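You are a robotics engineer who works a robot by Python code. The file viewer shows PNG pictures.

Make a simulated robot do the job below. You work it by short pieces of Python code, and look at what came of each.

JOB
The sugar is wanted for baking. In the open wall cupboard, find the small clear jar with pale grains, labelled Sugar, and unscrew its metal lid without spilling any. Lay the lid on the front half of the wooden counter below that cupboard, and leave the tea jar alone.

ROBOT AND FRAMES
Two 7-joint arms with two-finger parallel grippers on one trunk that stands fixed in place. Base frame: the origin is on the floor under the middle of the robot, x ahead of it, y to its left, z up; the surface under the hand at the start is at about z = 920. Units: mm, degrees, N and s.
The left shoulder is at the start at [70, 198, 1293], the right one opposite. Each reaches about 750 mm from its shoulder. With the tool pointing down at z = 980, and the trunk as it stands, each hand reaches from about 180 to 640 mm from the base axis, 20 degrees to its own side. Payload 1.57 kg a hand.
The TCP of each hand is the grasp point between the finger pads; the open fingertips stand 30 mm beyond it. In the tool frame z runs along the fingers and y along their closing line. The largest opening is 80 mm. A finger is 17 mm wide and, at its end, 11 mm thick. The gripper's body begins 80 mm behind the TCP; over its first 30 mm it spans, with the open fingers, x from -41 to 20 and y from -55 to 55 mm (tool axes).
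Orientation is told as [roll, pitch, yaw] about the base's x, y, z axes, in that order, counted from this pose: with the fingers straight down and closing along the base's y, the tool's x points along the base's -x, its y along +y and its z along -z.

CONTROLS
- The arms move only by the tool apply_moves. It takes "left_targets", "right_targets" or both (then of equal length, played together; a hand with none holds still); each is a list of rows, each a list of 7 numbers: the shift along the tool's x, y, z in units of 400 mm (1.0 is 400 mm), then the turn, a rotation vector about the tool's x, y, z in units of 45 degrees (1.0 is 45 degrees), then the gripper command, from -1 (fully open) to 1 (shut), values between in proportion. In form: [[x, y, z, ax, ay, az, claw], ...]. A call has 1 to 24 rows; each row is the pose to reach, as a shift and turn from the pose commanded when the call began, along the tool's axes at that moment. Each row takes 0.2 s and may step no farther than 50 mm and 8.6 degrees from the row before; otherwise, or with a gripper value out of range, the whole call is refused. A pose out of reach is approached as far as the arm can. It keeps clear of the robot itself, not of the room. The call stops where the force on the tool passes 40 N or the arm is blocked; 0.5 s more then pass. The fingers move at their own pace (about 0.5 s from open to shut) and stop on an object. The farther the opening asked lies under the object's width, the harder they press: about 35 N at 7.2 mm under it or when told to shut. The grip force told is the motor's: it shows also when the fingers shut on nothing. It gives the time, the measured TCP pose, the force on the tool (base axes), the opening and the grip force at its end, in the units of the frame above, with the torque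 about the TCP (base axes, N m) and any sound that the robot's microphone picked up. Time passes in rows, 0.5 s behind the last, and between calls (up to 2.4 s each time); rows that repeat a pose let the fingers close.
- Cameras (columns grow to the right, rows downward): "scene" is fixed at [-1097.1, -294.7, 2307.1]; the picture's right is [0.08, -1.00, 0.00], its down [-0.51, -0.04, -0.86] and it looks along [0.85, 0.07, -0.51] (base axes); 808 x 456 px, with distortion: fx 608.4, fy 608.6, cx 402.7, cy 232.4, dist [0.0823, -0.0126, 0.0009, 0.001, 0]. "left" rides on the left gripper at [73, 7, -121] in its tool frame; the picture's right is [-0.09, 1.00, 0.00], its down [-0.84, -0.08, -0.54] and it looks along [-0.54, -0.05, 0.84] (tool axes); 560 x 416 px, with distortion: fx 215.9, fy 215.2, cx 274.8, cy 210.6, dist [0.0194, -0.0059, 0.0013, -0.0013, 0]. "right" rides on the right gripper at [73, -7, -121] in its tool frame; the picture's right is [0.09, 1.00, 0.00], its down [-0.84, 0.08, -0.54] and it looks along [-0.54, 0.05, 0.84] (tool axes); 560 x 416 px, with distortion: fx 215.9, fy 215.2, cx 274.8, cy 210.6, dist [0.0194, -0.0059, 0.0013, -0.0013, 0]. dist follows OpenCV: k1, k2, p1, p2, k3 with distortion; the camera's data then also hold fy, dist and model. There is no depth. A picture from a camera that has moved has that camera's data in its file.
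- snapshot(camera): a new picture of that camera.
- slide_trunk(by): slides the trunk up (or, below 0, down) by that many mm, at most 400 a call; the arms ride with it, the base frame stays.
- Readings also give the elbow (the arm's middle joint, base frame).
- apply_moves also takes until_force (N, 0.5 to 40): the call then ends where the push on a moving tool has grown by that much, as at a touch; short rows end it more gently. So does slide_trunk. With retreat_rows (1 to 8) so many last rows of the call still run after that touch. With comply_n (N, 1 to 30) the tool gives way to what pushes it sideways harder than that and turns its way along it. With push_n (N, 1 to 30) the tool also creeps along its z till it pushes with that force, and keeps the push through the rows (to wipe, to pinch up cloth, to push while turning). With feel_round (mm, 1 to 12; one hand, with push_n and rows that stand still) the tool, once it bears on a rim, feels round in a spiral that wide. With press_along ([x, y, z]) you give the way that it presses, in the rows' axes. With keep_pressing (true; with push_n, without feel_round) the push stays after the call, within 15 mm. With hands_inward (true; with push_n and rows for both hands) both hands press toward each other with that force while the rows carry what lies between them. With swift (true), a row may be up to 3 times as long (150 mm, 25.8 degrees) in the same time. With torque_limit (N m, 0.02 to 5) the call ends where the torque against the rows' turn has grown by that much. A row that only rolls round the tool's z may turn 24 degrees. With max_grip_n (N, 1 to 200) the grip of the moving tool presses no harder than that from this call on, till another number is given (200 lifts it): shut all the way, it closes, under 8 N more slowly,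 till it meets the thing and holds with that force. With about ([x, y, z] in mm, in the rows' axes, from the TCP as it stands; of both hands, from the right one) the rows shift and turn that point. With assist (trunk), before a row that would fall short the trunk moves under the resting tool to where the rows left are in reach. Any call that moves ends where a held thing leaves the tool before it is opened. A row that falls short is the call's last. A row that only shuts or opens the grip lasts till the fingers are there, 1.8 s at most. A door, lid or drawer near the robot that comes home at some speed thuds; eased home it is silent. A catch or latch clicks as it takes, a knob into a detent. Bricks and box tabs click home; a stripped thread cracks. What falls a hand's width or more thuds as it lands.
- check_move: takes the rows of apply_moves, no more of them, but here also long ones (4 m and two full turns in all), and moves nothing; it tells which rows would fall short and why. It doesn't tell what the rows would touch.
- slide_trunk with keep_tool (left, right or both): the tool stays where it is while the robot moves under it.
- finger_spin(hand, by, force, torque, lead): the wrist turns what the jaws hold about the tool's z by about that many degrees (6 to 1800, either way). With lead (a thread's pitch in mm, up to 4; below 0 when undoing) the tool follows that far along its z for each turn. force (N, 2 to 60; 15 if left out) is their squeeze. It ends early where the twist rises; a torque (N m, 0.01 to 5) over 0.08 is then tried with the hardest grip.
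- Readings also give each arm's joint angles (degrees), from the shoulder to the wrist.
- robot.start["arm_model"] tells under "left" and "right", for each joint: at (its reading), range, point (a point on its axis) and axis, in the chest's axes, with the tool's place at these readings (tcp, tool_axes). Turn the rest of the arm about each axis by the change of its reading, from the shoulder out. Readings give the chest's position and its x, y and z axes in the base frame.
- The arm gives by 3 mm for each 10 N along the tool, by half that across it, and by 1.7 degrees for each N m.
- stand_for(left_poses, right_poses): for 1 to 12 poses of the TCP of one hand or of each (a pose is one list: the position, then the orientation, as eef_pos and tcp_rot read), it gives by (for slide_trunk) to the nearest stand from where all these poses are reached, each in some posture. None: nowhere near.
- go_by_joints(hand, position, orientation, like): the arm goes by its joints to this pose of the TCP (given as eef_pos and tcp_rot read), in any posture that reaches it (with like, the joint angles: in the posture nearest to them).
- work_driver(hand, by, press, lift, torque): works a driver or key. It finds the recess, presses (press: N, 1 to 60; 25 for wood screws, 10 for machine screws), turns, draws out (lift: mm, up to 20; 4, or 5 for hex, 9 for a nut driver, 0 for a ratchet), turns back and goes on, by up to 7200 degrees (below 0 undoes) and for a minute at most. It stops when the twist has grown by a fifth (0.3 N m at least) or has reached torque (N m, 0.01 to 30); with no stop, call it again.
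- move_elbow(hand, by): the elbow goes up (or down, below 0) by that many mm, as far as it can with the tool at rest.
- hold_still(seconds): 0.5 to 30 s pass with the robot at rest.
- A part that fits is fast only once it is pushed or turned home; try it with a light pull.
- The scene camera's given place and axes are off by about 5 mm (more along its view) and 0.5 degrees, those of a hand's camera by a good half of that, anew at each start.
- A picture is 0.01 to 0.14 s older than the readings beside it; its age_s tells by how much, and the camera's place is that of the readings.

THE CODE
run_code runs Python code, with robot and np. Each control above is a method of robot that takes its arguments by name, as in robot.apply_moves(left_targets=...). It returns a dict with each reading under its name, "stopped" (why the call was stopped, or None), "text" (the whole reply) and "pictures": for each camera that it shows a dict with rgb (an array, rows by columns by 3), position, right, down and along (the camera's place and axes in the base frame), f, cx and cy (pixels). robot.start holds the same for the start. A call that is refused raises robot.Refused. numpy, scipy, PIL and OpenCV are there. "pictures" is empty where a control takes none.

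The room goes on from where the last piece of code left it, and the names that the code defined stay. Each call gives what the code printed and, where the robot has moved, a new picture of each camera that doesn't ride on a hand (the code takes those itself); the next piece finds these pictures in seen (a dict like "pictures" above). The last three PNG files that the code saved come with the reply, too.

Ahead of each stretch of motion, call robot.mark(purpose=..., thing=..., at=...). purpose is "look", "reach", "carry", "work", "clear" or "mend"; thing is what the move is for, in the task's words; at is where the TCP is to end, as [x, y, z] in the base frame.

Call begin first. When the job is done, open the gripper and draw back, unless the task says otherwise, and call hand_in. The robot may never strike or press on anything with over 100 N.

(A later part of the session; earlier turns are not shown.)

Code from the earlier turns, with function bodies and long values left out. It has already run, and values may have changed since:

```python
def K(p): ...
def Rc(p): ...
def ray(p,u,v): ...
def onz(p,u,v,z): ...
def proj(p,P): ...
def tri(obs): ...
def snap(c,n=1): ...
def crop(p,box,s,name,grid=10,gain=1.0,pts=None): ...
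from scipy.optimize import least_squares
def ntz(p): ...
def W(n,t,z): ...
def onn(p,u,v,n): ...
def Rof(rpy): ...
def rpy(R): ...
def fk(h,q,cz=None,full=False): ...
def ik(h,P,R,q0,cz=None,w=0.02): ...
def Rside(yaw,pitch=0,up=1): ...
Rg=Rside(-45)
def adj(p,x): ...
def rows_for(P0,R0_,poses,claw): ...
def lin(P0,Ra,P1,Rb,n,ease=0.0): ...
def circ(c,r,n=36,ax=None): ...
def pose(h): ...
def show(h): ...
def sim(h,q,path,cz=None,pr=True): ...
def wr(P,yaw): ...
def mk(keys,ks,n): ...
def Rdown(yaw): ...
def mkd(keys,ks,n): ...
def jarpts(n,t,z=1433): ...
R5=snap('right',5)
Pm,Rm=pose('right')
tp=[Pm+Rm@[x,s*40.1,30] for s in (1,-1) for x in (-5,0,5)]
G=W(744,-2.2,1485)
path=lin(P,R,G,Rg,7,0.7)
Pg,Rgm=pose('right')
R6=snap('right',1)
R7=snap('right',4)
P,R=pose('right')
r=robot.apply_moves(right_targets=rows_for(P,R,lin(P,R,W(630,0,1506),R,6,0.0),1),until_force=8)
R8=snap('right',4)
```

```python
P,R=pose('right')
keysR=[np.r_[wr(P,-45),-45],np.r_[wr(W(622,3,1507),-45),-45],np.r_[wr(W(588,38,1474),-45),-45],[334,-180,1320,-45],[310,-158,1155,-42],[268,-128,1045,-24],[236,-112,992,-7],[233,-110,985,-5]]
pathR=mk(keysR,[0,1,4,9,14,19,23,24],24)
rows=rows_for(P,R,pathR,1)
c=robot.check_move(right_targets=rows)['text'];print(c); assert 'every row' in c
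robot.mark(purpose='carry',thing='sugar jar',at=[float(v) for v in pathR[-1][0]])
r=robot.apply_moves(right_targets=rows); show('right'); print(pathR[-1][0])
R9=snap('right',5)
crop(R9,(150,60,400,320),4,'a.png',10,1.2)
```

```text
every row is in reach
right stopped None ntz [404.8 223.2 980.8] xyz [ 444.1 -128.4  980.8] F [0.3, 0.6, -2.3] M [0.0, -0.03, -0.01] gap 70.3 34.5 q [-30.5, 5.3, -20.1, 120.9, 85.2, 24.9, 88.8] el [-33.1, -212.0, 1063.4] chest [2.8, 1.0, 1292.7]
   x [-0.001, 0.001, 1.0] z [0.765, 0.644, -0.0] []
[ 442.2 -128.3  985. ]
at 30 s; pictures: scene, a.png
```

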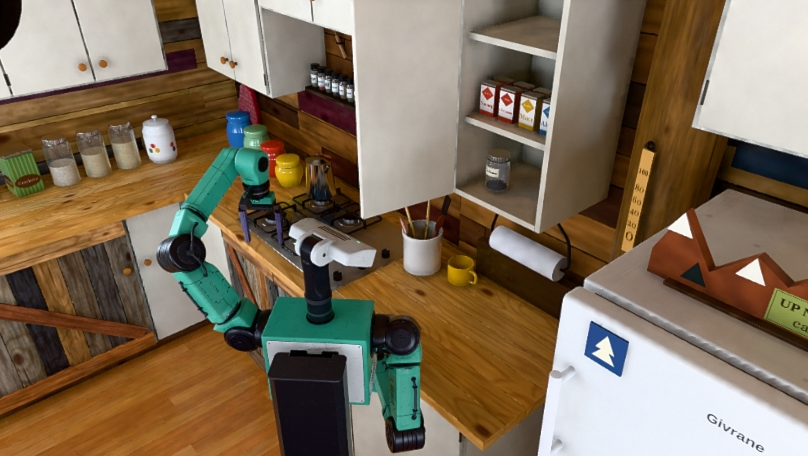

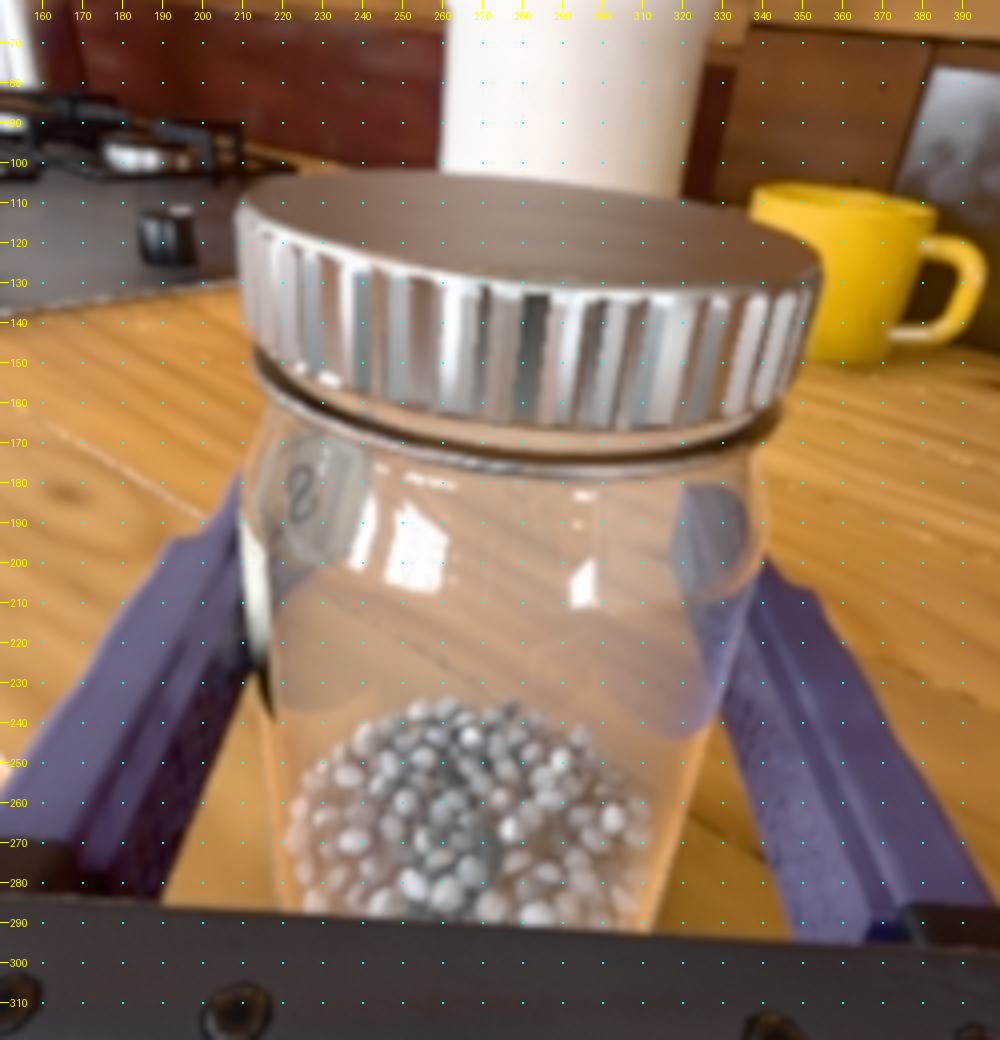

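```python
Pr,Rr=pose('right')
edge=np.array([(208,113),(215,106.5),(230,102.8),(250,101.6),(280,103),(310,107),(335,113),(350,119.5),(354.7,126),(345,131),(320,132.5),(290,131),(260,127),(235,122),(218,117)])
def fitc(p,edge,c0,rad,R):
    def f(c):
        pp=proj(p,circ(c,rad,720,ax=R)); return np.min(np.linalg.norm(pp[None]-edge[:,None],axis=2),axis=1)
    s=least_squares(f,c0,diff_step=1e-4); return s.x,s.fun
c,e=fitc(R9,edge,Pr+Rr@[56,0,-10],33.0,(Rr[:,1],Rr[:,2])); print(c,Rr.T@(c-Pr),e); lidc=c
pts=np.r_[circ(c,33),circ(c-[0,0,14],33),circ(c-[0,0,18],33)]
crop(R9,(190,80,380,220),6,'a.png',10,1.2,proj(R9,pts))
Pl,Rl=pose('left'); ql=np.array(r['left_joint angles'])
qL,e=ik('left',c+[0,0,18],Rdown(-30),np.array([85,-2,-85,62,-90,90,-150.]));print(qL,e)
for Pm_,seed in (([400,90,1130],[50,35,-65,95,-115,105,-150.]),([420,20,1110],[70,25,-80,85,-100,95,-150.])):
    qm,e=ik('left',np.array(Pm_,float),Rdown(-30),np.array(seed));print(qm,e)
    for s in np.linspace(0,1,9):
        P,R,pts=fk('left',ql+(qm-ql)*s,full=True)
        print(round(s,2),'tcp',P.round(),'cam',(P+R@[90,0,-121]).round(),'wr',pts[5].round(),'el',pts[3].round())
```

```text
[ 430.5 -126.4 1038.5] [ 57.7  -0.8 -13.7] [1.1 2.1 0.2 0.9 1.5 1.7 1.1 0.1 1.  0.5 0.4 0.5 0.3 0.1 0. ]
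[  85.7   -8.1  -88.8   51.7  -94.4   88.8 -150.2] 0.0037993099926662078
[  68.    35.2  -53.7   99.9 -105.1  115.  -154.4] 0.0023035791105828307
0.0 tcp [ 295.  198. 1441.] cam [ 205.  198. 1562.] wr [ 295.  198. 1651.] el [  79.  327. 1508.]
0.12 tcp [ 297.  281. 1418.] cam [ 203.  278. 1536.] wr [ 288.  301. 1626.] el [  59.  377. 1468.]
0.25 tcp [ 300.  338. 1368.] cam [ 209.  338. 1487.] wr [ 292.  378. 1573.] el [  54.  416. 1416.]
0.38 tcp [ 312.  360. 1303.] cam [ 226.  369. 1427.] wr [ 312.  418. 1505.] el [  66.  440. 1359.]
0.5 tcp [ 334.  347. 1240.] cam [ 254.  368. 1366.] wr [ 347.  415. 1438.] el [  94.  448. 1305.]
0.62 tcp [ 359.  304. 1187.] cam [ 286.  336. 1315.] wr [ 386.  371. 1384.] el [ 136.  438. 1261.]
0.75 tcp [ 382.  240. 1152.] cam [ 313.  280. 1280.] wr [ 416.  293. 1353.] el [ 185.  413. 1232.]
0.88 tcp [ 396.  166. 1134.] cam [ 326.  209. 1261.] wr [ 423.  194. 1341.] el [ 235.  374. 1220.]
1.0 tcp [ 400.   90. 1130.] cam [ 322.  135. 1251.] wr [ 400.   90. 1340.] el [ 278.  323. 1226.]
[  81.8   24.7  -74.1   86.8  -98.3  101.9 -149.8] 0.0011759400385072435
0.0 tcp [ 295.  198. 1441.] cam [ 205.  198. 1562.] wr [ 295.  198. 1651.] el [  79.  327. 1508.]
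0.12 tcp [ 303.  290. 1421.] cam [ 205.  289. 1536.] wr [ 285.  322. 1628.] el [  56.  382. 1462.]
0.25 tcp [ 314.  351. 1367.] cam [ 215.  357. 1481.] wr [ 290.  414. 1566.] el [  52.  422. 1403.]
0.38 tcp [ 338.  367. 1295.] cam [ 244.  386. 1411.] wr [ 320.  455. 1484.] el [  71.  444. 1341.]
0.5 tcp [ 371.  337. 1225.] cam [ 285.  371. 1344.] wr [ 370.  440. 1408.] el [ 110.  446. 1287.]
0.62 tcp [ 403.  269. 1173.] cam [ 327.  317. 1294.] wr [ 424.  371. 1355.] el [ 163.  427. 1249.]
0.75 tcp [ 423.  182. 1140.] cam [ 355.  235. 1264.] wr [ 459.  264. 1331.] el [ 221.  390. 1234.]
0.88 tcp [ 427.   94. 1122.] cam [ 359.  145. 1247.] wr [ 459.  139. 1325.] el [ 271.  339. 1241.]
1.0 tcp [ 420.   20. 1110.] cam [ 342.   65. 1231.] wr [ 420.   20. 1320.] el [ 307.  278. 1265.]
at 30 s; pictures: a.png
```

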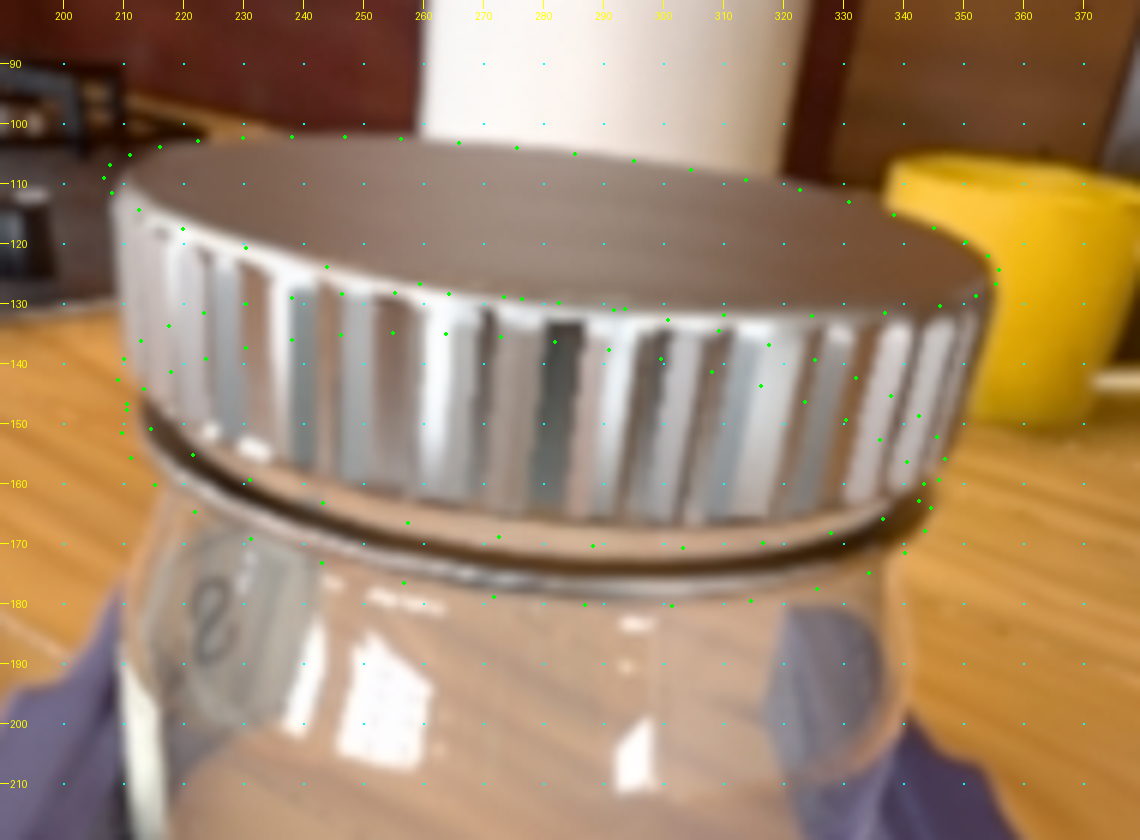

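```python
Pm_=np.array([400,110,1125.])
qm,e=ik('left',Pm_,Rdown(-25),np.array([60,42,-58,100,-108,105,-150.]));print(qm,e)
robot.mark(purpose='reach',thing='metal lid of the sugar jar',at=[431.5,-126.5,1056.])
r=robot.go_by_joints(hand='left',position=[float(v) for v in Pm_],orientation=[0,0,-25],like=[float(v) for v in qm]); show('left');show('right')
Pl,Rl=pose('left')
pathL=lin(Pl,Rl,np.array([431.5,-126.5,1092]),Rdown(-35),10,0.7)
print(robot.check_move(left_targets=rows_for(Pl,Rl,pathL,-1))['text'])
qs=sim('left',np.array(r['left_joint angles']),pathL[1::2])
L1=snap('left',4); crop(L1,(0,0,560,416),2,'a.png',40,1.0,proj(L1,circ(lidc,33)))
```

```text
[  68.    40.1  -54.7  101.5 -103.4  112.9 -151.5] 0.001399187734525919
left stopped None ntz [ 204.8  360.6 1125.3] xyz [ 399.8  110.1 1125.3] F [0.1, 0.5, 0.5] M [0.0, 0.01, -0.01] gap 80.1 0.1 q [68.1, 40.2, -54.9, 102.0, -102.9, 112.9, -150.7] el [268.6, 344.2, 1232.3] chest [2.4, -1.8, 1292.7]
   x [-0.938, -0.345, 0.003] z [-0.002, -0.004, -1.0] []
right stopped None ntz [404.7 223.  981.1] xyz [ 443.8 -128.5  981.1] F [0.1, 0.2, -2.4] M [0.0, -0.04, 0.04] gap 70.3 35.0 q [-30.7, 5.4, -20.2, 121.1, 85.2, 25.0, 88.8] el [-34.7, -212.7, 1062.8] chest [2.4, -1.8, 1292.7]
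   x [-0.001, 0.001, 1.0] z [0.765, 0.644, -0.0] []
every row is in reach
[ 230.  341. 1121.] [  69.   34.  -57.   98. -105.  112. -150.] 0.0 wr [ 405.   79. 1331.] el [ 282.  317. 1229.]
[ 274.  307. 1113.] [  71.   23.  -61.   90. -108.  111. -149.] 0.0 wr [ 412.   24. 1323.] el [ 302.  271. 1229.]
[ 325.  269. 1104.] [  74.   10.  -64.   78. -112.  108. -151.] 0.0 wr [ 420.  -40. 1314.] el [ 314.  215. 1234.]
[ 369.  235. 1096.] [  76.   -3.  -66.   63. -114.  105. -154.] 0.0 wr [ 427.  -95. 1306.] el [ 314.  161. 1243.]
[ 395.  216. 1092.] [  78.  -10.  -66.   53. -116.  103. -157.] 0.0 wr [ 431. -126. 1302.] el [ 308.  128. 1252.]
at 34 s; pictures: scene, a.png
```

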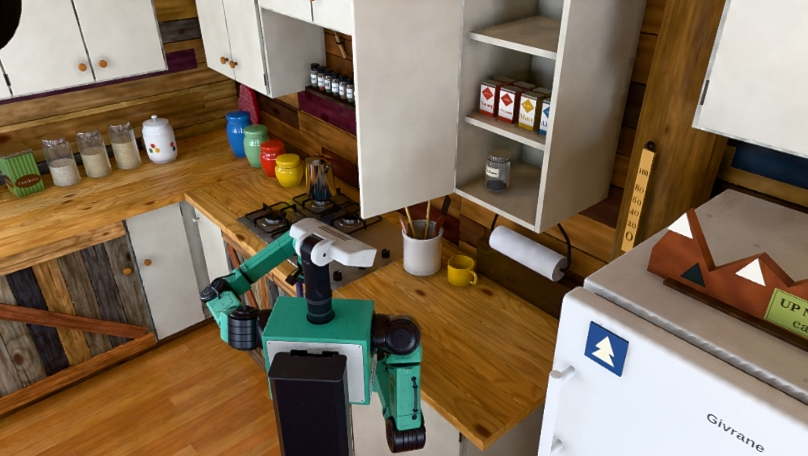

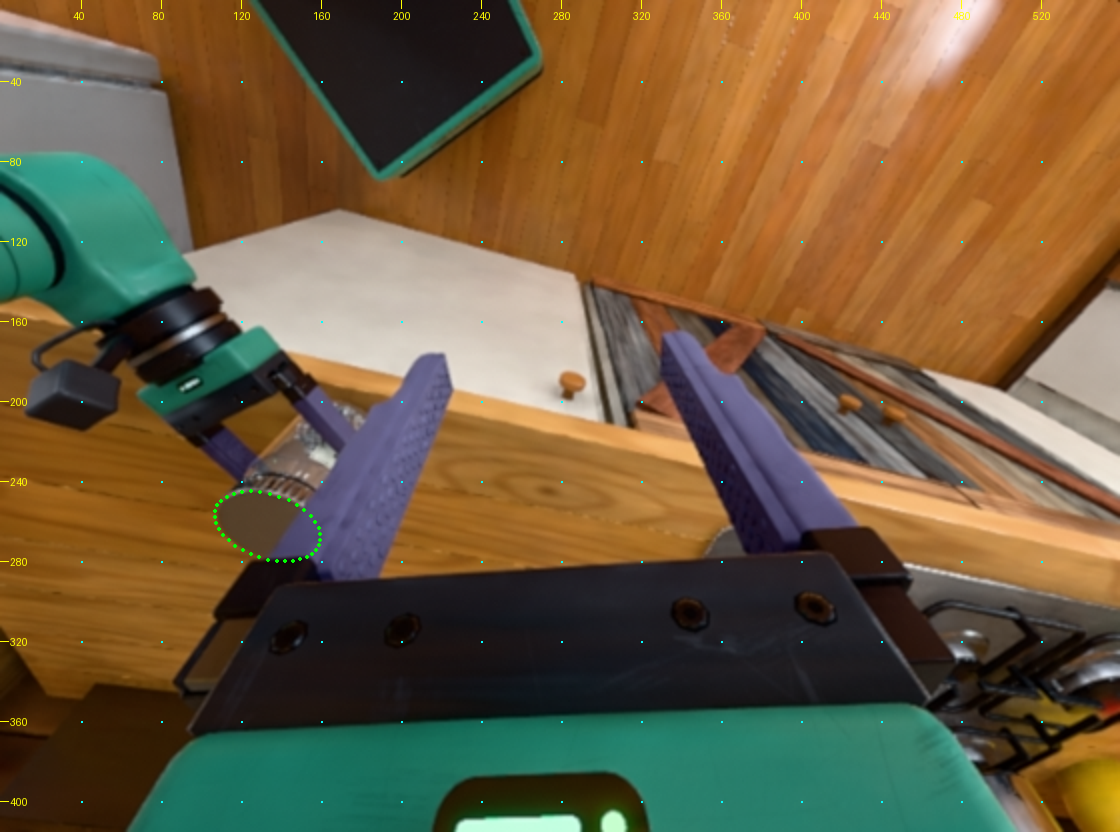

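```python
pathL=lin(Pl,Rl,np.array([431.3,-126.5,1088]),Rdown(-30),10,0.7)
r=robot.apply_moves(left_targets=rows_for(Pl,Rl,pathL,-1)); show('left');show('right')
L2=snap('left',5);R10=snap('right',5)
Pl,Rl=pose('left')
tp=[Pl+Rl@[x,s*40.1,30] for s in (1,-1) for x in (-7,0,7)]
pts=np.r_[circ(lidc,33),tp]
crop(L2,(180,110,380,270),6,'a.png',10,1.2,proj(L2,pts))
crop(R10,(130,0,440,250),4,'b.png',10,1.2,proj(R10,pts))
```

```text
left stopped None ntz [ 394.3  215.  1086.2] xyz [ 430.8 -126.8 1086.2] F [-0.2, -0.8, -0.4] M [0.01, -0.02, 0.01] gap 80.1 0.1 q [84.7, -8.6, -79.3, 52.6, -101.5, 96.0, -150.1] el [312.0, 133.7, 1273.2] chest [4.2, -1.4, 1292.6]
   x [-0.966, -0.257, 0.0] z [-0.001, 0.005, -1.0] []
right stopped None ntz [404.8 221.3 981.2] xyz [ 442.7 -129.8  981.2] F [-0.3, 0.2, -2.4] M [-0.01, -0.04, 0.0] gap 70.3 34.6 q [-30.7, 5.3, -20.2, 121.2, 85.1, 25.0, 88.9] el [-34.7, -212.7, 1062.8] chest [4.2, -1.4, 1292.6]
   x [-0.001, 0.002, 1.0] z [0.767, 0.641, -0.0] []
at 37 s; pictures: scene, a.png, b.png
```

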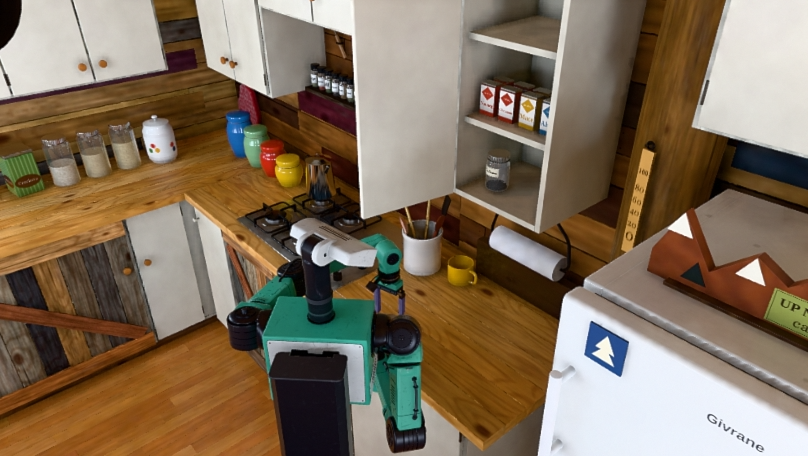

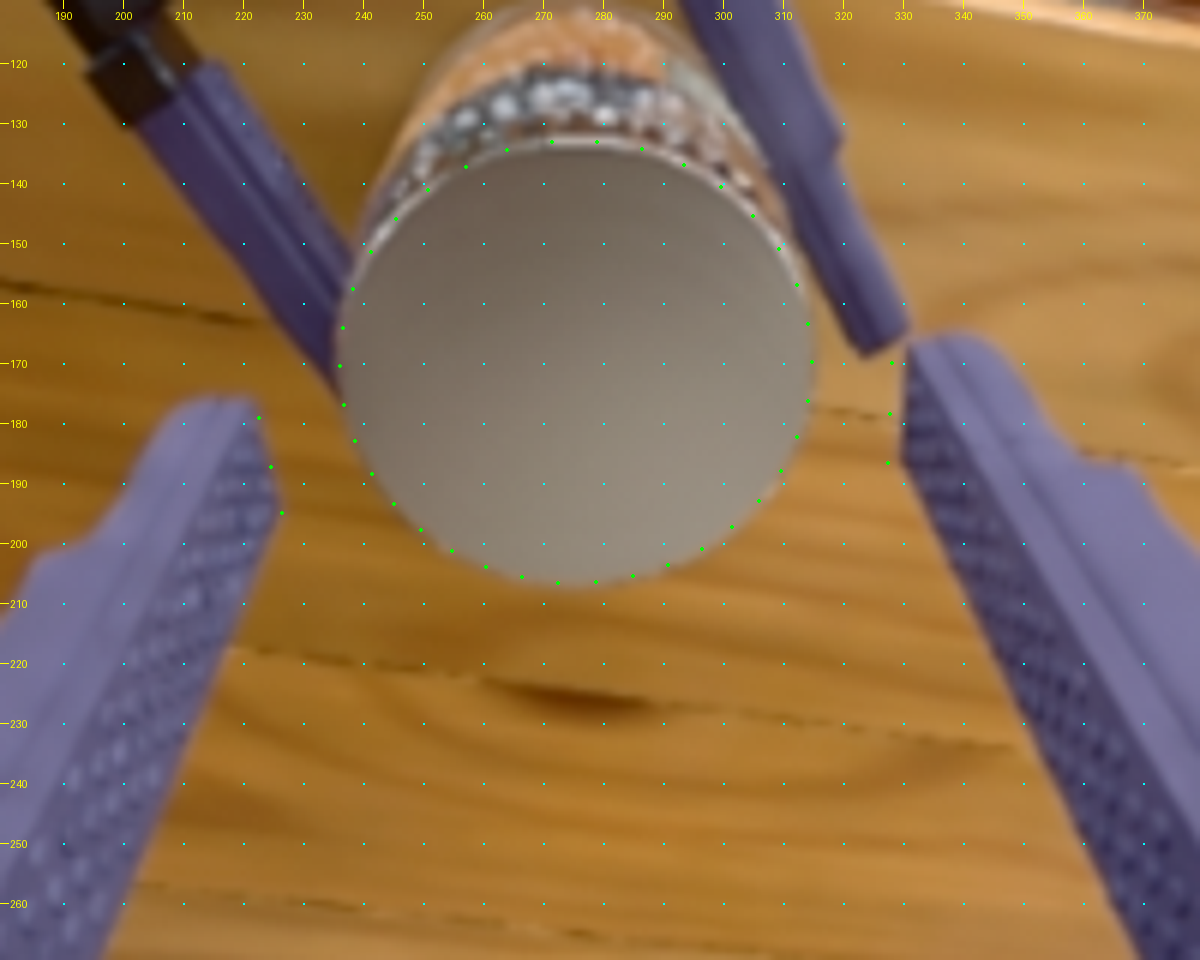

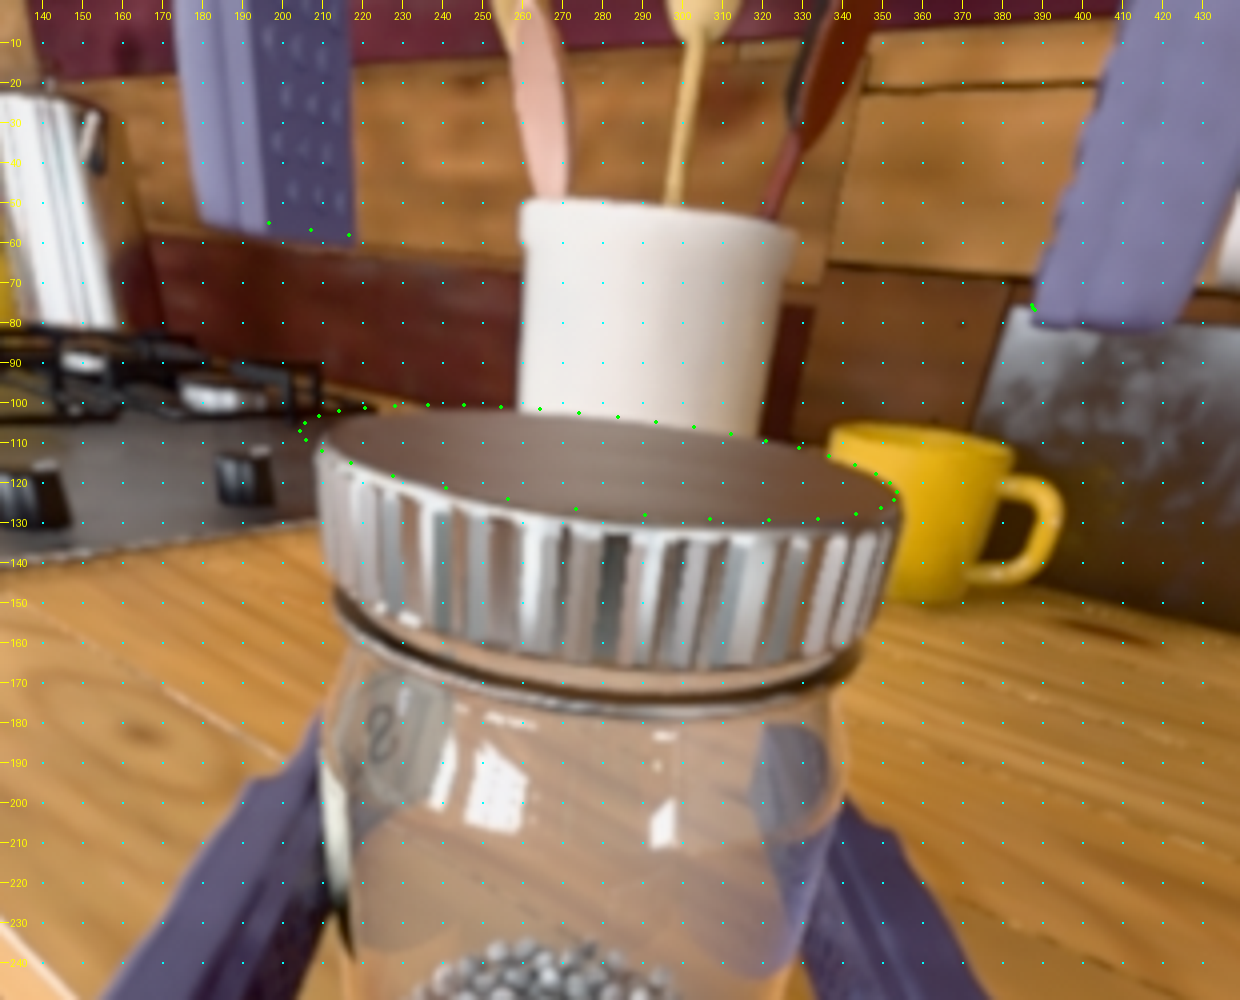

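```python
Pl,Rl=pose('left')
path=lin(Pl,Rl,np.array([431.0,-127.5,1054.5]),Rdown(-30),4,0.7)
r=robot.apply_moves(left_targets=rows_for(Pl,Rl,path+[path[-1]],[-1]*4+[1])); show('left');show('right')
L3=snap('left',3);R11=snap('right',3)
crop(L3,(180,110,380,270),4,'a.png',20,1.2)
crop(R11,(130,0,440,250),4,'b.png',10,1.2)
print([l for l in r['text'].split('\n') if 'allow' in l])
```

```text
left stopped None ntz [ 394.9  215.9 1055.3] xyz [ 431.9 -126.6 1055.3] F [-0.3, -1.4, 0.1] M [0.0, -0.01, -0.04] gap 66.8 34.9 q [81.5, -8.3, -81.3, 52.4, -102.7, 92.5, -150.4] el [310.3, 134.0, 1258.4] chest [4.2, -1.2, 1292.6]
   x [-0.967, -0.255, 0.002] z [-0.001, -0.004, -1.0] []
right stopped None ntz [404.7 221.5 981.1] xyz [ 442.8 -129.5  981.1] F [0.6, 1.3, -1.2] M [-0.09, 0.04, 0.04] gap 70.3 35.1 q [-30.7, 5.3, -20.1, 121.2, 85.3, 24.9, 88.6] el [-34.7, -212.7, 1062.8] chest [4.2, -1.2, 1292.6]
   x [-0.0, 0.003, 1.0] z [0.765, 0.644, -0.002] []
["left joints allow a turn about the tool's z of: [20.0, -330.0]"]
at 39 s; pictures: scene, a.png, b.png
```

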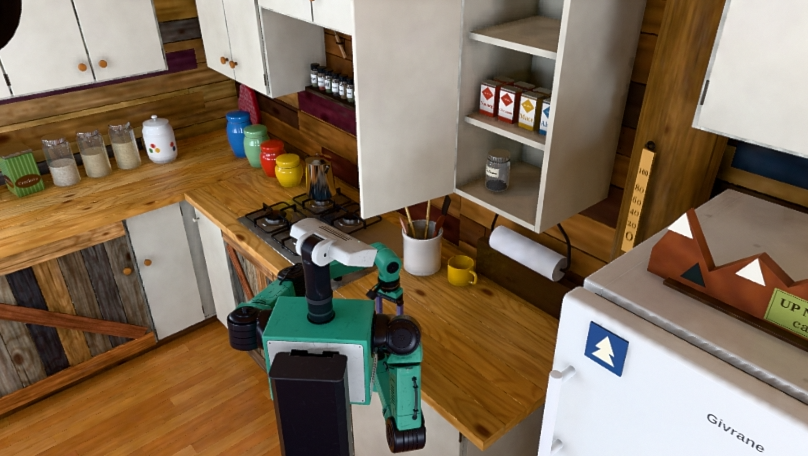

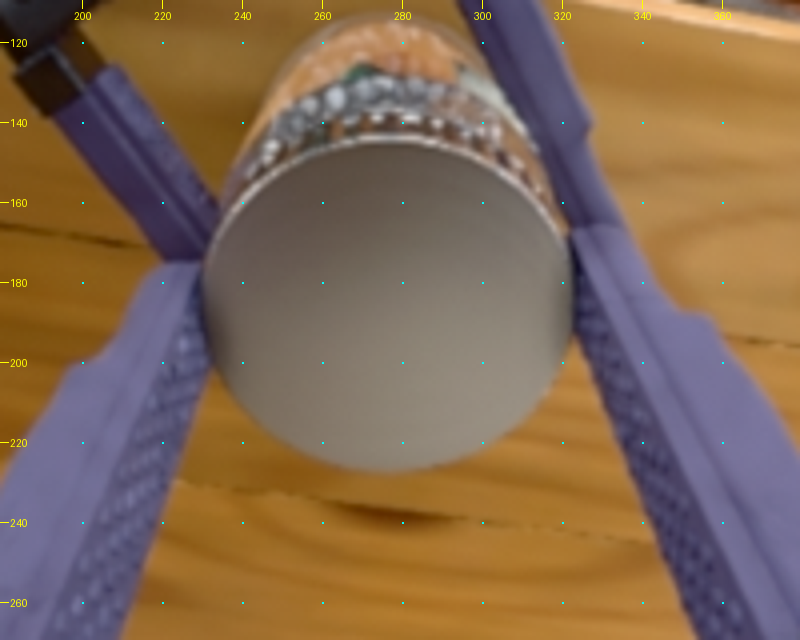

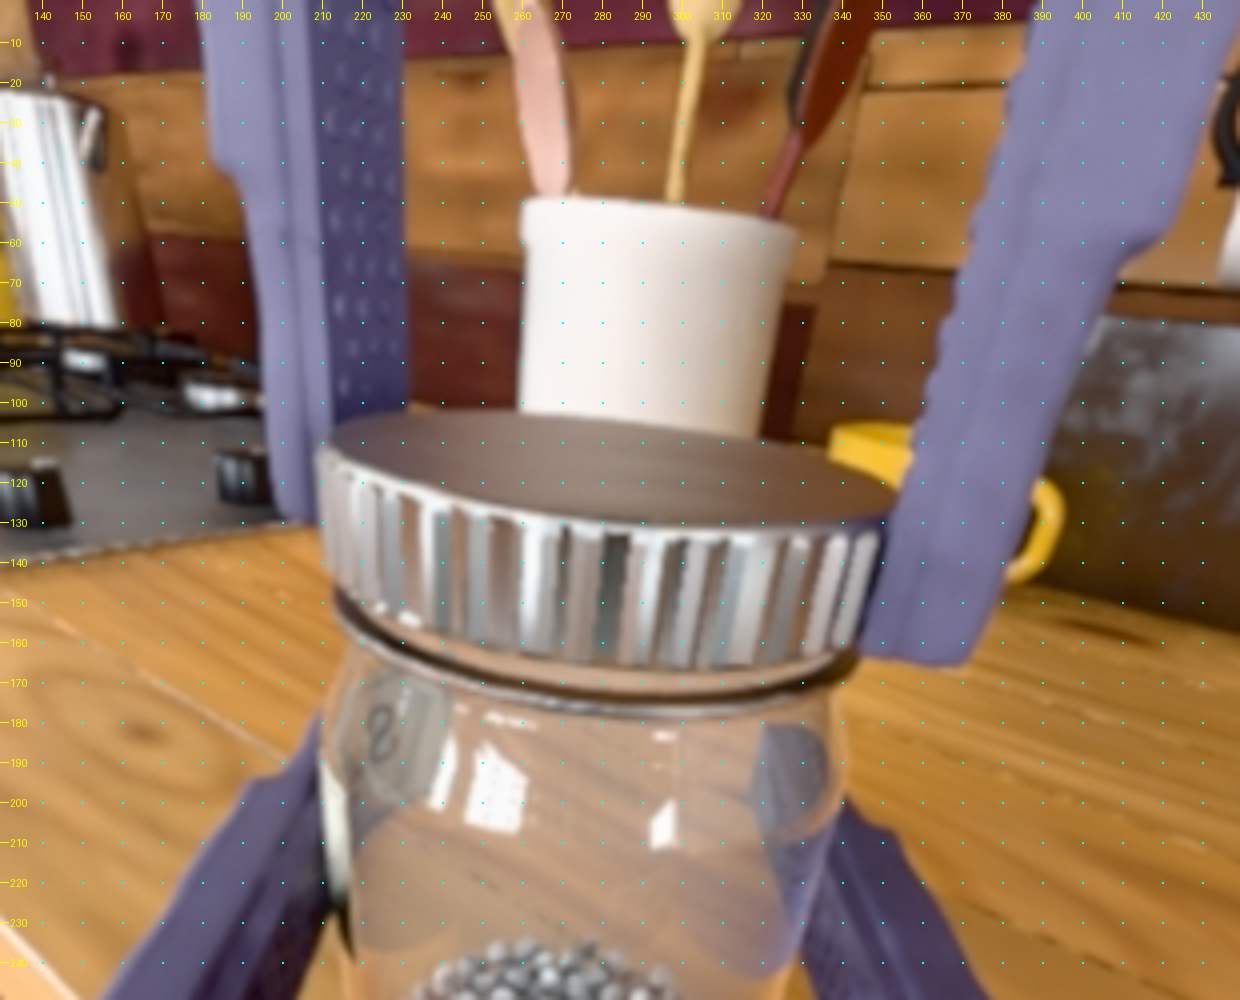

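```python
robot.mark(purpose='work',thing='metal lid of the sugar jar',at=[431.5,-127.,1058.])
def spinrows(angs,lead=3.0,claw=1): return [[0,0,float(-lead*a/360/400),0,0,float(-a/45),claw] for a in angs]
r=robot.apply_moves(left_targets=spinrows([3,8,15,24,35,48,60]),torque_limit=2.5); show('left');show('right')
R12=snap('right',3)
crop(R12,(130,0,440,250),4,'b.png',10,1.2)
print(r['text'].split('\n')[-3:])
```

```text
left stopped None ntz [ 394.5  214.2 1055.9] xyz [ 430.4 -127.5 1055.9] F [1.0, -2.1, 1.8] M [-0.06, 0.02, -0.09] gap 66.8 34.8 q [80.8, -8.3, -80.1, 52.7, -104.1, 93.0, -90.3] el [312.2, 134.1, 1258.0] chest [4.2, -1.2, 1292.6]
   x [-0.261, -0.965, 0.0] z [0.0, 0.0, -1.0] []
right stopped None ntz [405.  222.2 980.8] xyz [ 443.5 -129.3  980.8] F [0.3, 1.0, -2.1] M [0.06, -0.19, 0.08] gap 70.3 34.5 q [-30.5, 4.9, -20.8, 120.8, 84.1, 26.0, 89.3] el [-34.5, -208.9, 1064.5] chest [4.2, -1.2, 1292.6]
   x [-0.003, -0.002, 1.0] z [0.775, 0.632, 0.003] []
['trunk travel left (down, up): [-866.0, 74.0]', 'chest position: [4.2, -1.2, 1292.6]', 'chest axes: [[1.0, 0.0, -0.0023], [0.0, 1.0, 0.0007], [0.0023, -0.0007, 1.0]]']
at 41 s; pictures: scene, b.png
```

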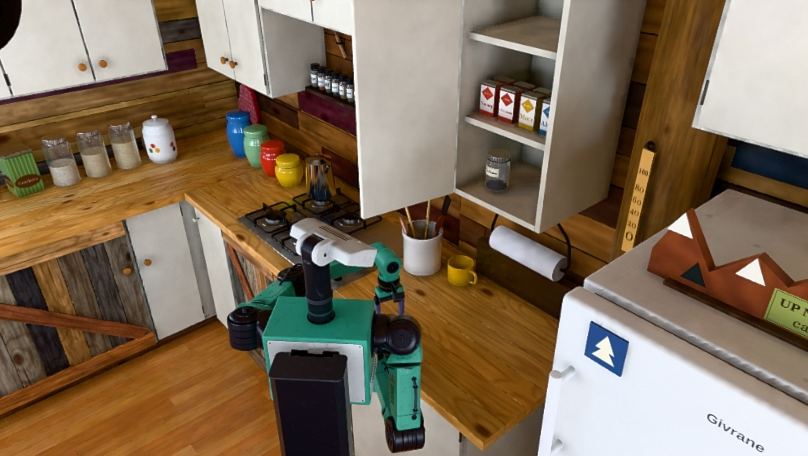

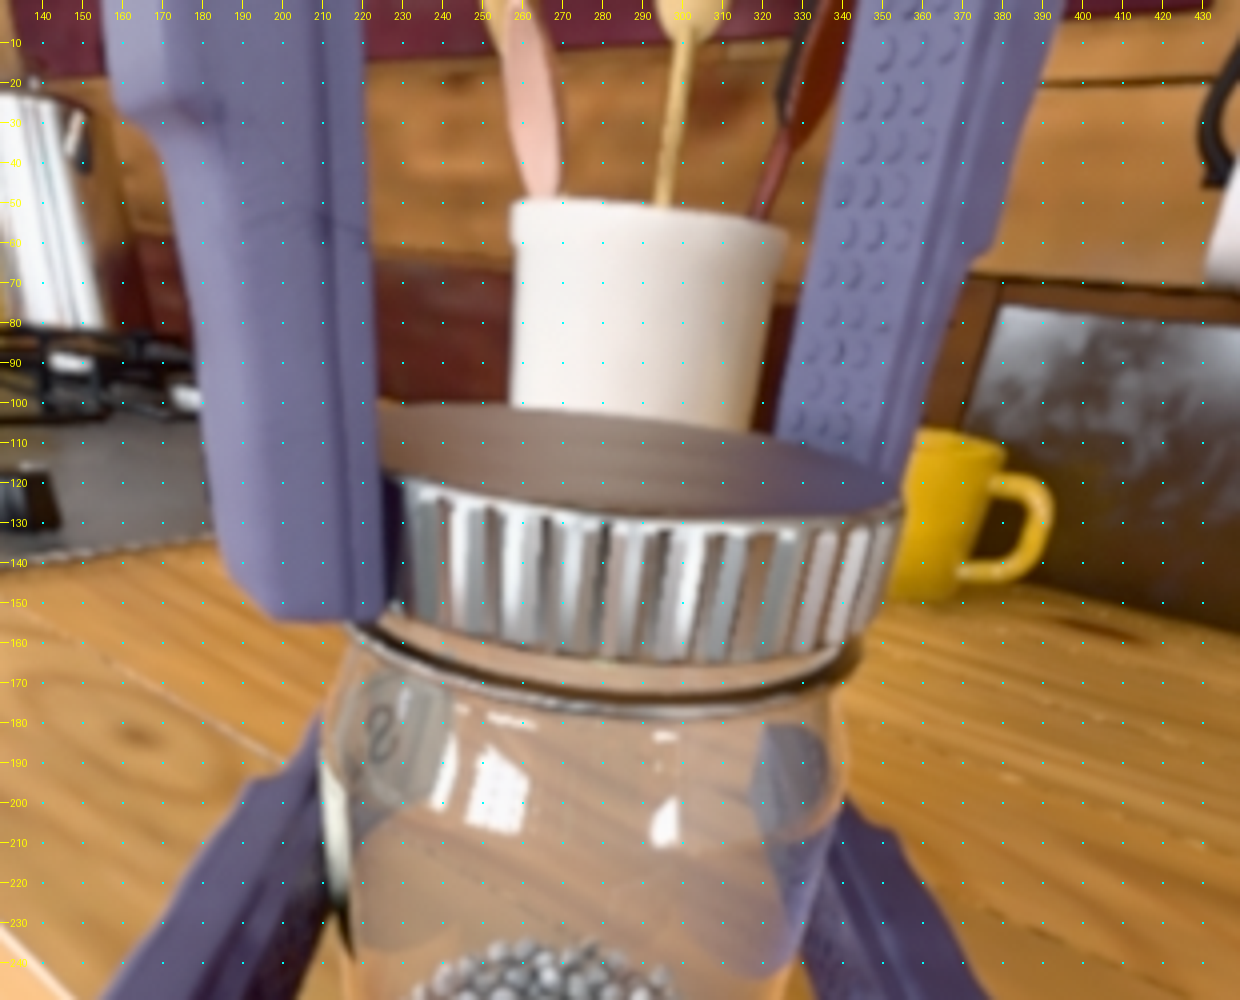

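```python
angs=np.cumsum([8,16]+[21]*10+[14,7])
r=robot.apply_moves(left_targets=spinrows(angs,3.6),torque_limit=1.5); show('left');show('right')
R13=snap('right',3)
crop(R13,(130,0,440,250),4,'b.png',10,1.2)
print(r['text'].split('\n')[-3:])
```

```text
left stopped None ntz [ 396.3  216.  1058.7] xyz [ 432.9 -127.5 1058.7] F [-0.2, 0.9, 2.8] M [-0.03, -0.04, -0.02] gap 66.8 35.4 q [71.6, -10.6, -63.9, 53.8, -122.8, 101.2, 161.9] el [303.0, 128.9, 1229.1] chest [2.6, -0.8, 1292.4]
   x [-0.867, 0.498, 0.002] z [-0.001, 0.002, -1.0] []
right stopped None ntz [405.7 222.2 980.6] xyz [ 444.  -129.7  980.6] F [0.1, -1.1, -3.5] M [0.09, -0.02, 0.03] gap 70.3 35.2 q [-30.4, 4.9, -20.5, 120.6, 84.5, 25.8, 89.3] el [-35.4, -211.9, 1065.2] chest [2.6, -0.8, 1292.4]
   x [0.003, -0.001, 1.0] z [0.775, 0.632, -0.002] []
['trunk travel left (down, up): [-866.0, 74.0]', 'chest position: [2.6, -0.8, 1292.4]', 'chest axes: [[1.0, 0.0, -0.0022], [0.0, 1.0, 0.0009], [0.0022, -0.0009, 1.0]]']
at 44 s; pictures: scene, b.png
```

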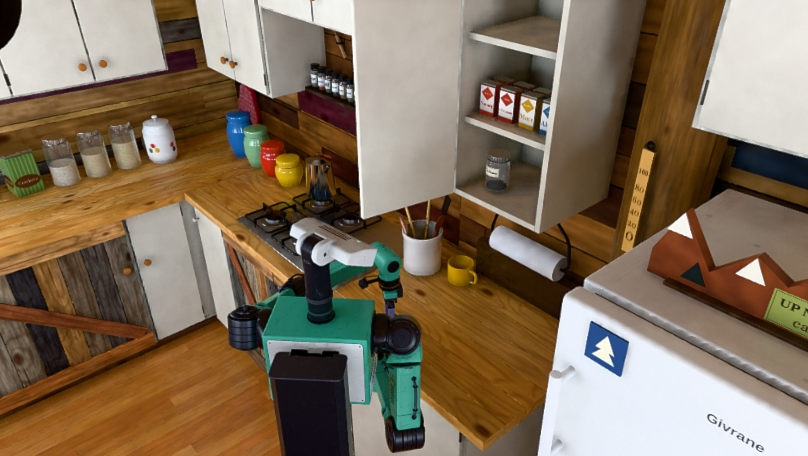

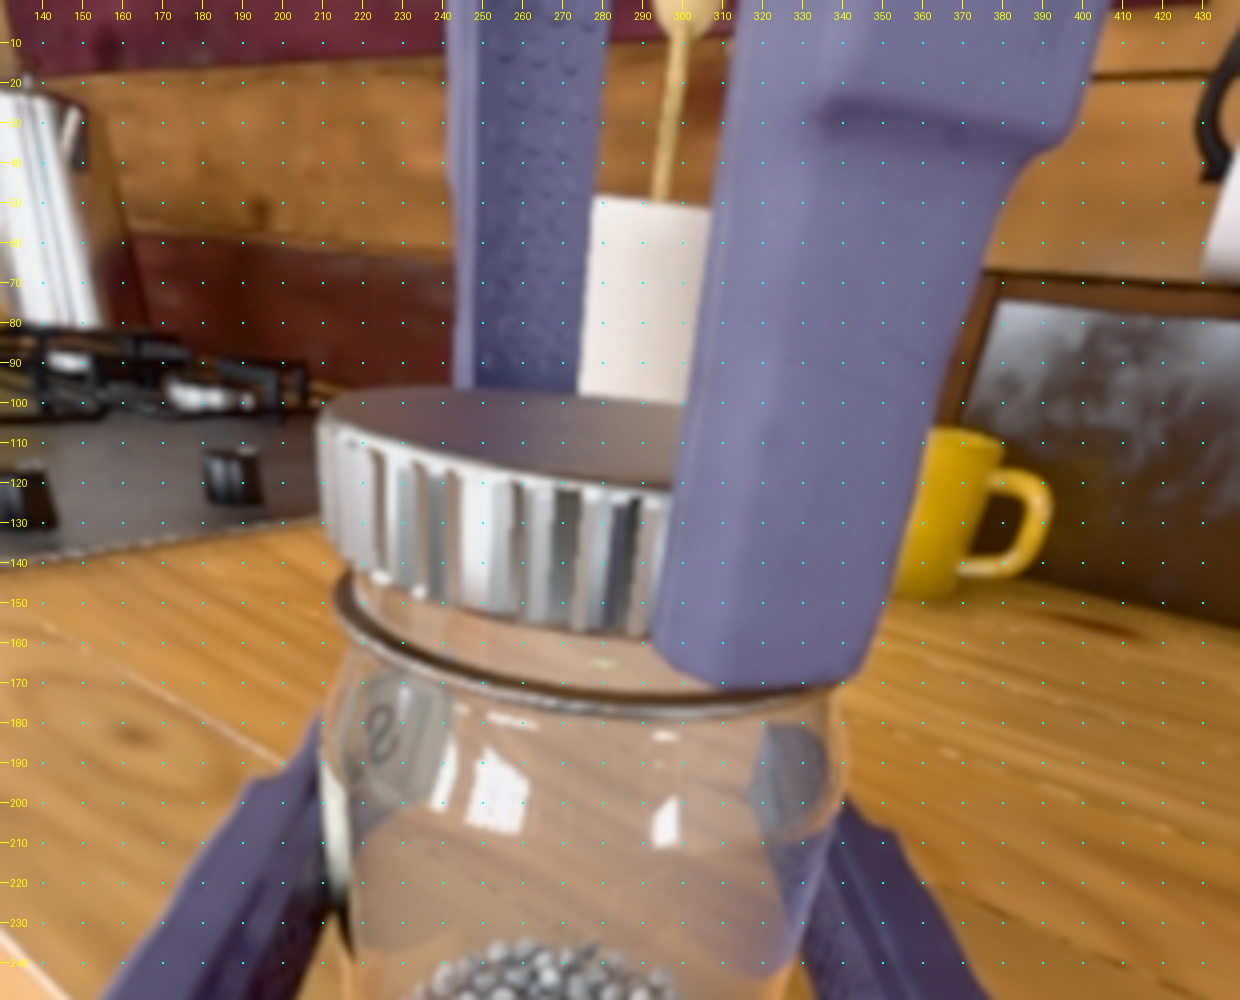

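```python
Pb,Rb=pose('left')
r=robot.apply_moves(left_targets=[[0,0,-d/400,0,0,0,1] for d in (1.5,3,4.5,6,8,10,13,17,22,27)],until_force=7); show('left');show('right')
R14=snap('right',3)
crop(R14,(130,0,440,250),4,'b.png',10,1.2)
```

```text
left stopped None ntz [ 395.1  213.3 1085.4] xyz [ 430.2 -128.5 1085.4] F [-0.3, -0.5, 0.1] M [0.01, -0.05, 0.04] gap 66.8 35.0 q [74.5, -11.1, -62.3, 54.0, -121.3, 104.1, 162.1] el [304.9, 126.2, 1240.1] chest [2.5, -0.8, 1292.4]
   x [-0.865, 0.502, 0.002] z [-0.001, 0.002, -1.0] []
right stopped None ntz [405.6 222.5 981.5] xyz [ 444.1 -129.5  981.5] F [-1.0, 0.0, -2.9] M [-0.01, -0.03, -0.02] gap 70.3 35.0 q [-30.5, 5.1, -20.4, 120.8, 84.8, 25.3, 89.2] el [-35.1, -208.7, 1065.7] chest [2.5, -0.8, 1292.4]
   x [0.001, -0.001, 1.0] z [0.769, 0.639, -0.001] []
at 46 s; pictures: scene, b.png
```

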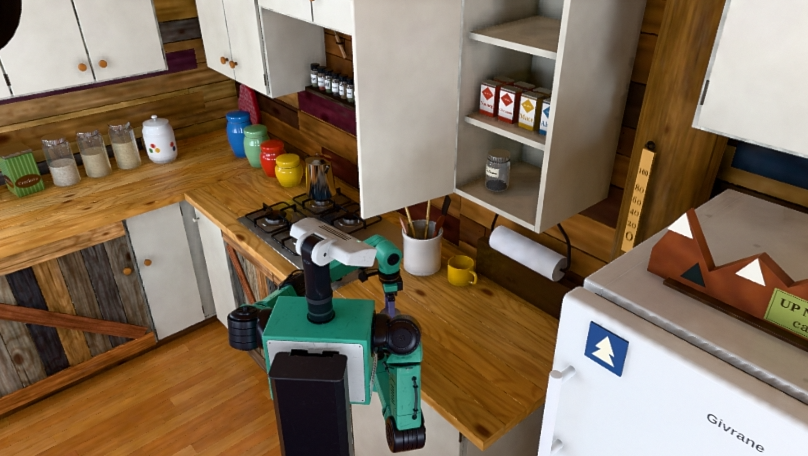

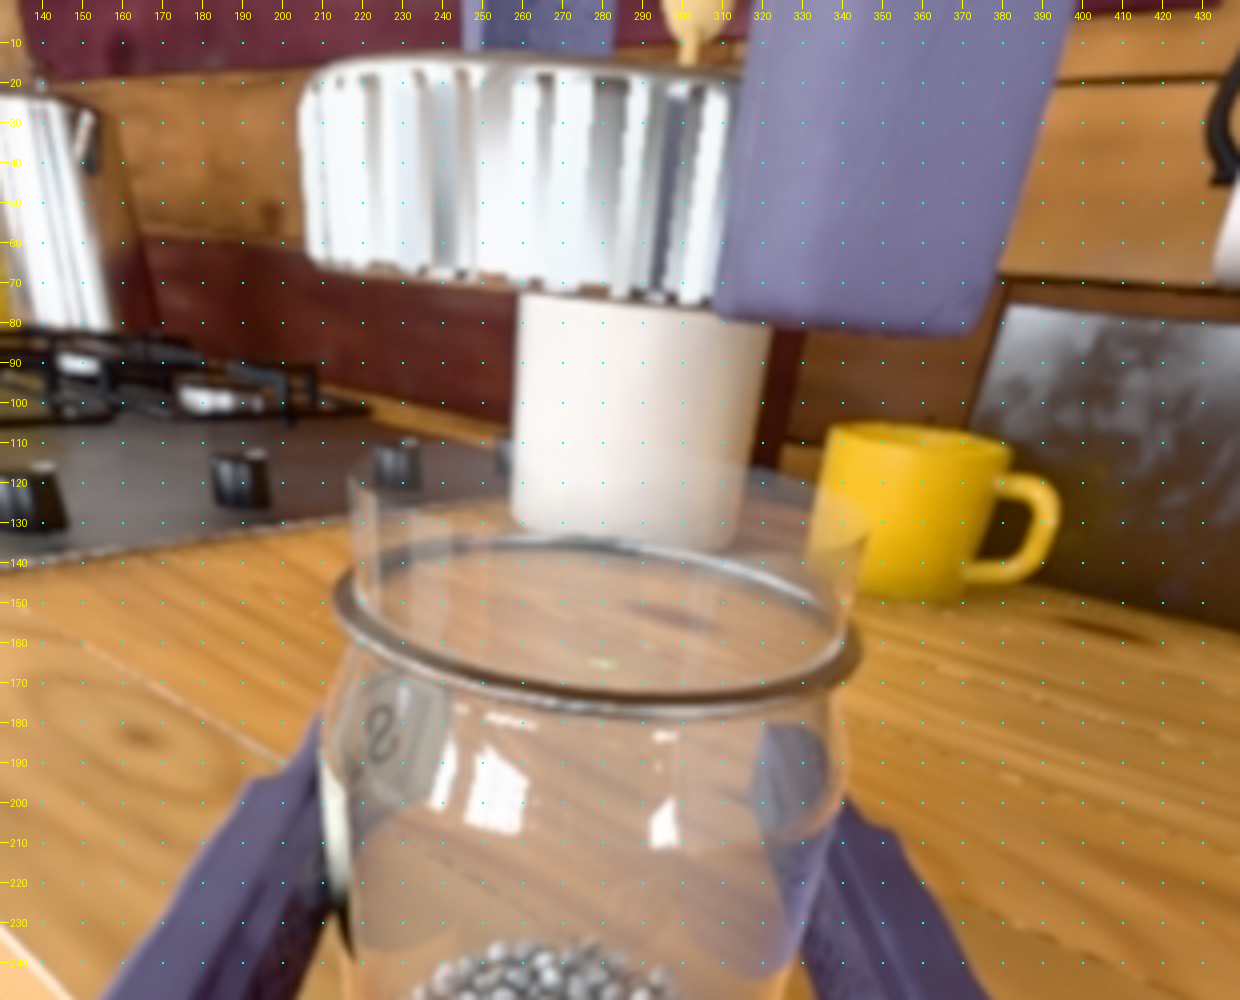

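```python
L4=snap('left',3); crop(L4,(0,0,560,416),2,'a.png',40,1.0,proj(L4,[W(354,t,920) for t in range(-200,600,20)]))
crop(L2,(0,0,560,416),2,'b.png',40,1.0,proj(L2,[W(354,t,920) for t in range(-200,600,20)]))
Pl,Rl=pose('left'); ql=np.array(r['left_joint angles']); print(rpy(Rl))
for cz in (1292,1250,1200,1170):
    for t in (150,180,210):
        best=None
        for n in range(395,450,5):
            q,e=ik('left',W(n,t,950),Rdown(-100),ql,cz)
            if e<0.5: best=(n,q.round())
        print(cz,t,best)
for n in (405,410,415,420):
    print(n,robot.check_move(left_targets=rows_for(Pl,Rl,lin(Pl,Rl,W(n,180,1085),Rdown(-90),4),1))['text'])
```

```text
[  0.1   0.1 -75.1]
1292 150 (405, array([  62.,  -23.,  -72.,   37., -128.,   86.,  137.]))
1292 180 (415, array([  64.,  -23.,  -69.,   31., -128.,   84.,  131.]))
1292 210 (420, array([  66.,  -22.,  -67.,   26., -128.,   83.,  126.]))
1250 150 (410, array([  67.,  -23.,  -70.,   40., -126.,   91.,  138.]))
1250 180 (420, array([  69.,  -22.,  -68.,   34., -126.,   89.,  133.]))
1250 210 (425, array([  70.,  -22.,  -66.,   30., -126.,   88.,  128.]))
1200 150 (415, array([  75.,  -23.,  -71.,   40., -118.,   95.,  140.]))
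1200 180 (425, array([  75.,  -23.,  -66.,   35., -122.,   94.,  133.]))
1200 210 (430, array([  76.,  -22.,  -64.,   31., -124.,   94.,  128.]))
1170 150 (415, array([  78.,  -23.,  -70.,   41., -116.,   97.,  140.]))
1170 180 (425, array([  78.,  -23.,  -64.,   36., -121.,   98.,  134.]))
1170 210 (435, array([  85.,  -23.,  -77.,   26., -105.,   92.,  128.]))
405 every row is in reach
410 every row is in reach
415 every row is in reach
420 every row is in reach
at 46 s; pictures: scene, a.png, b.png
```

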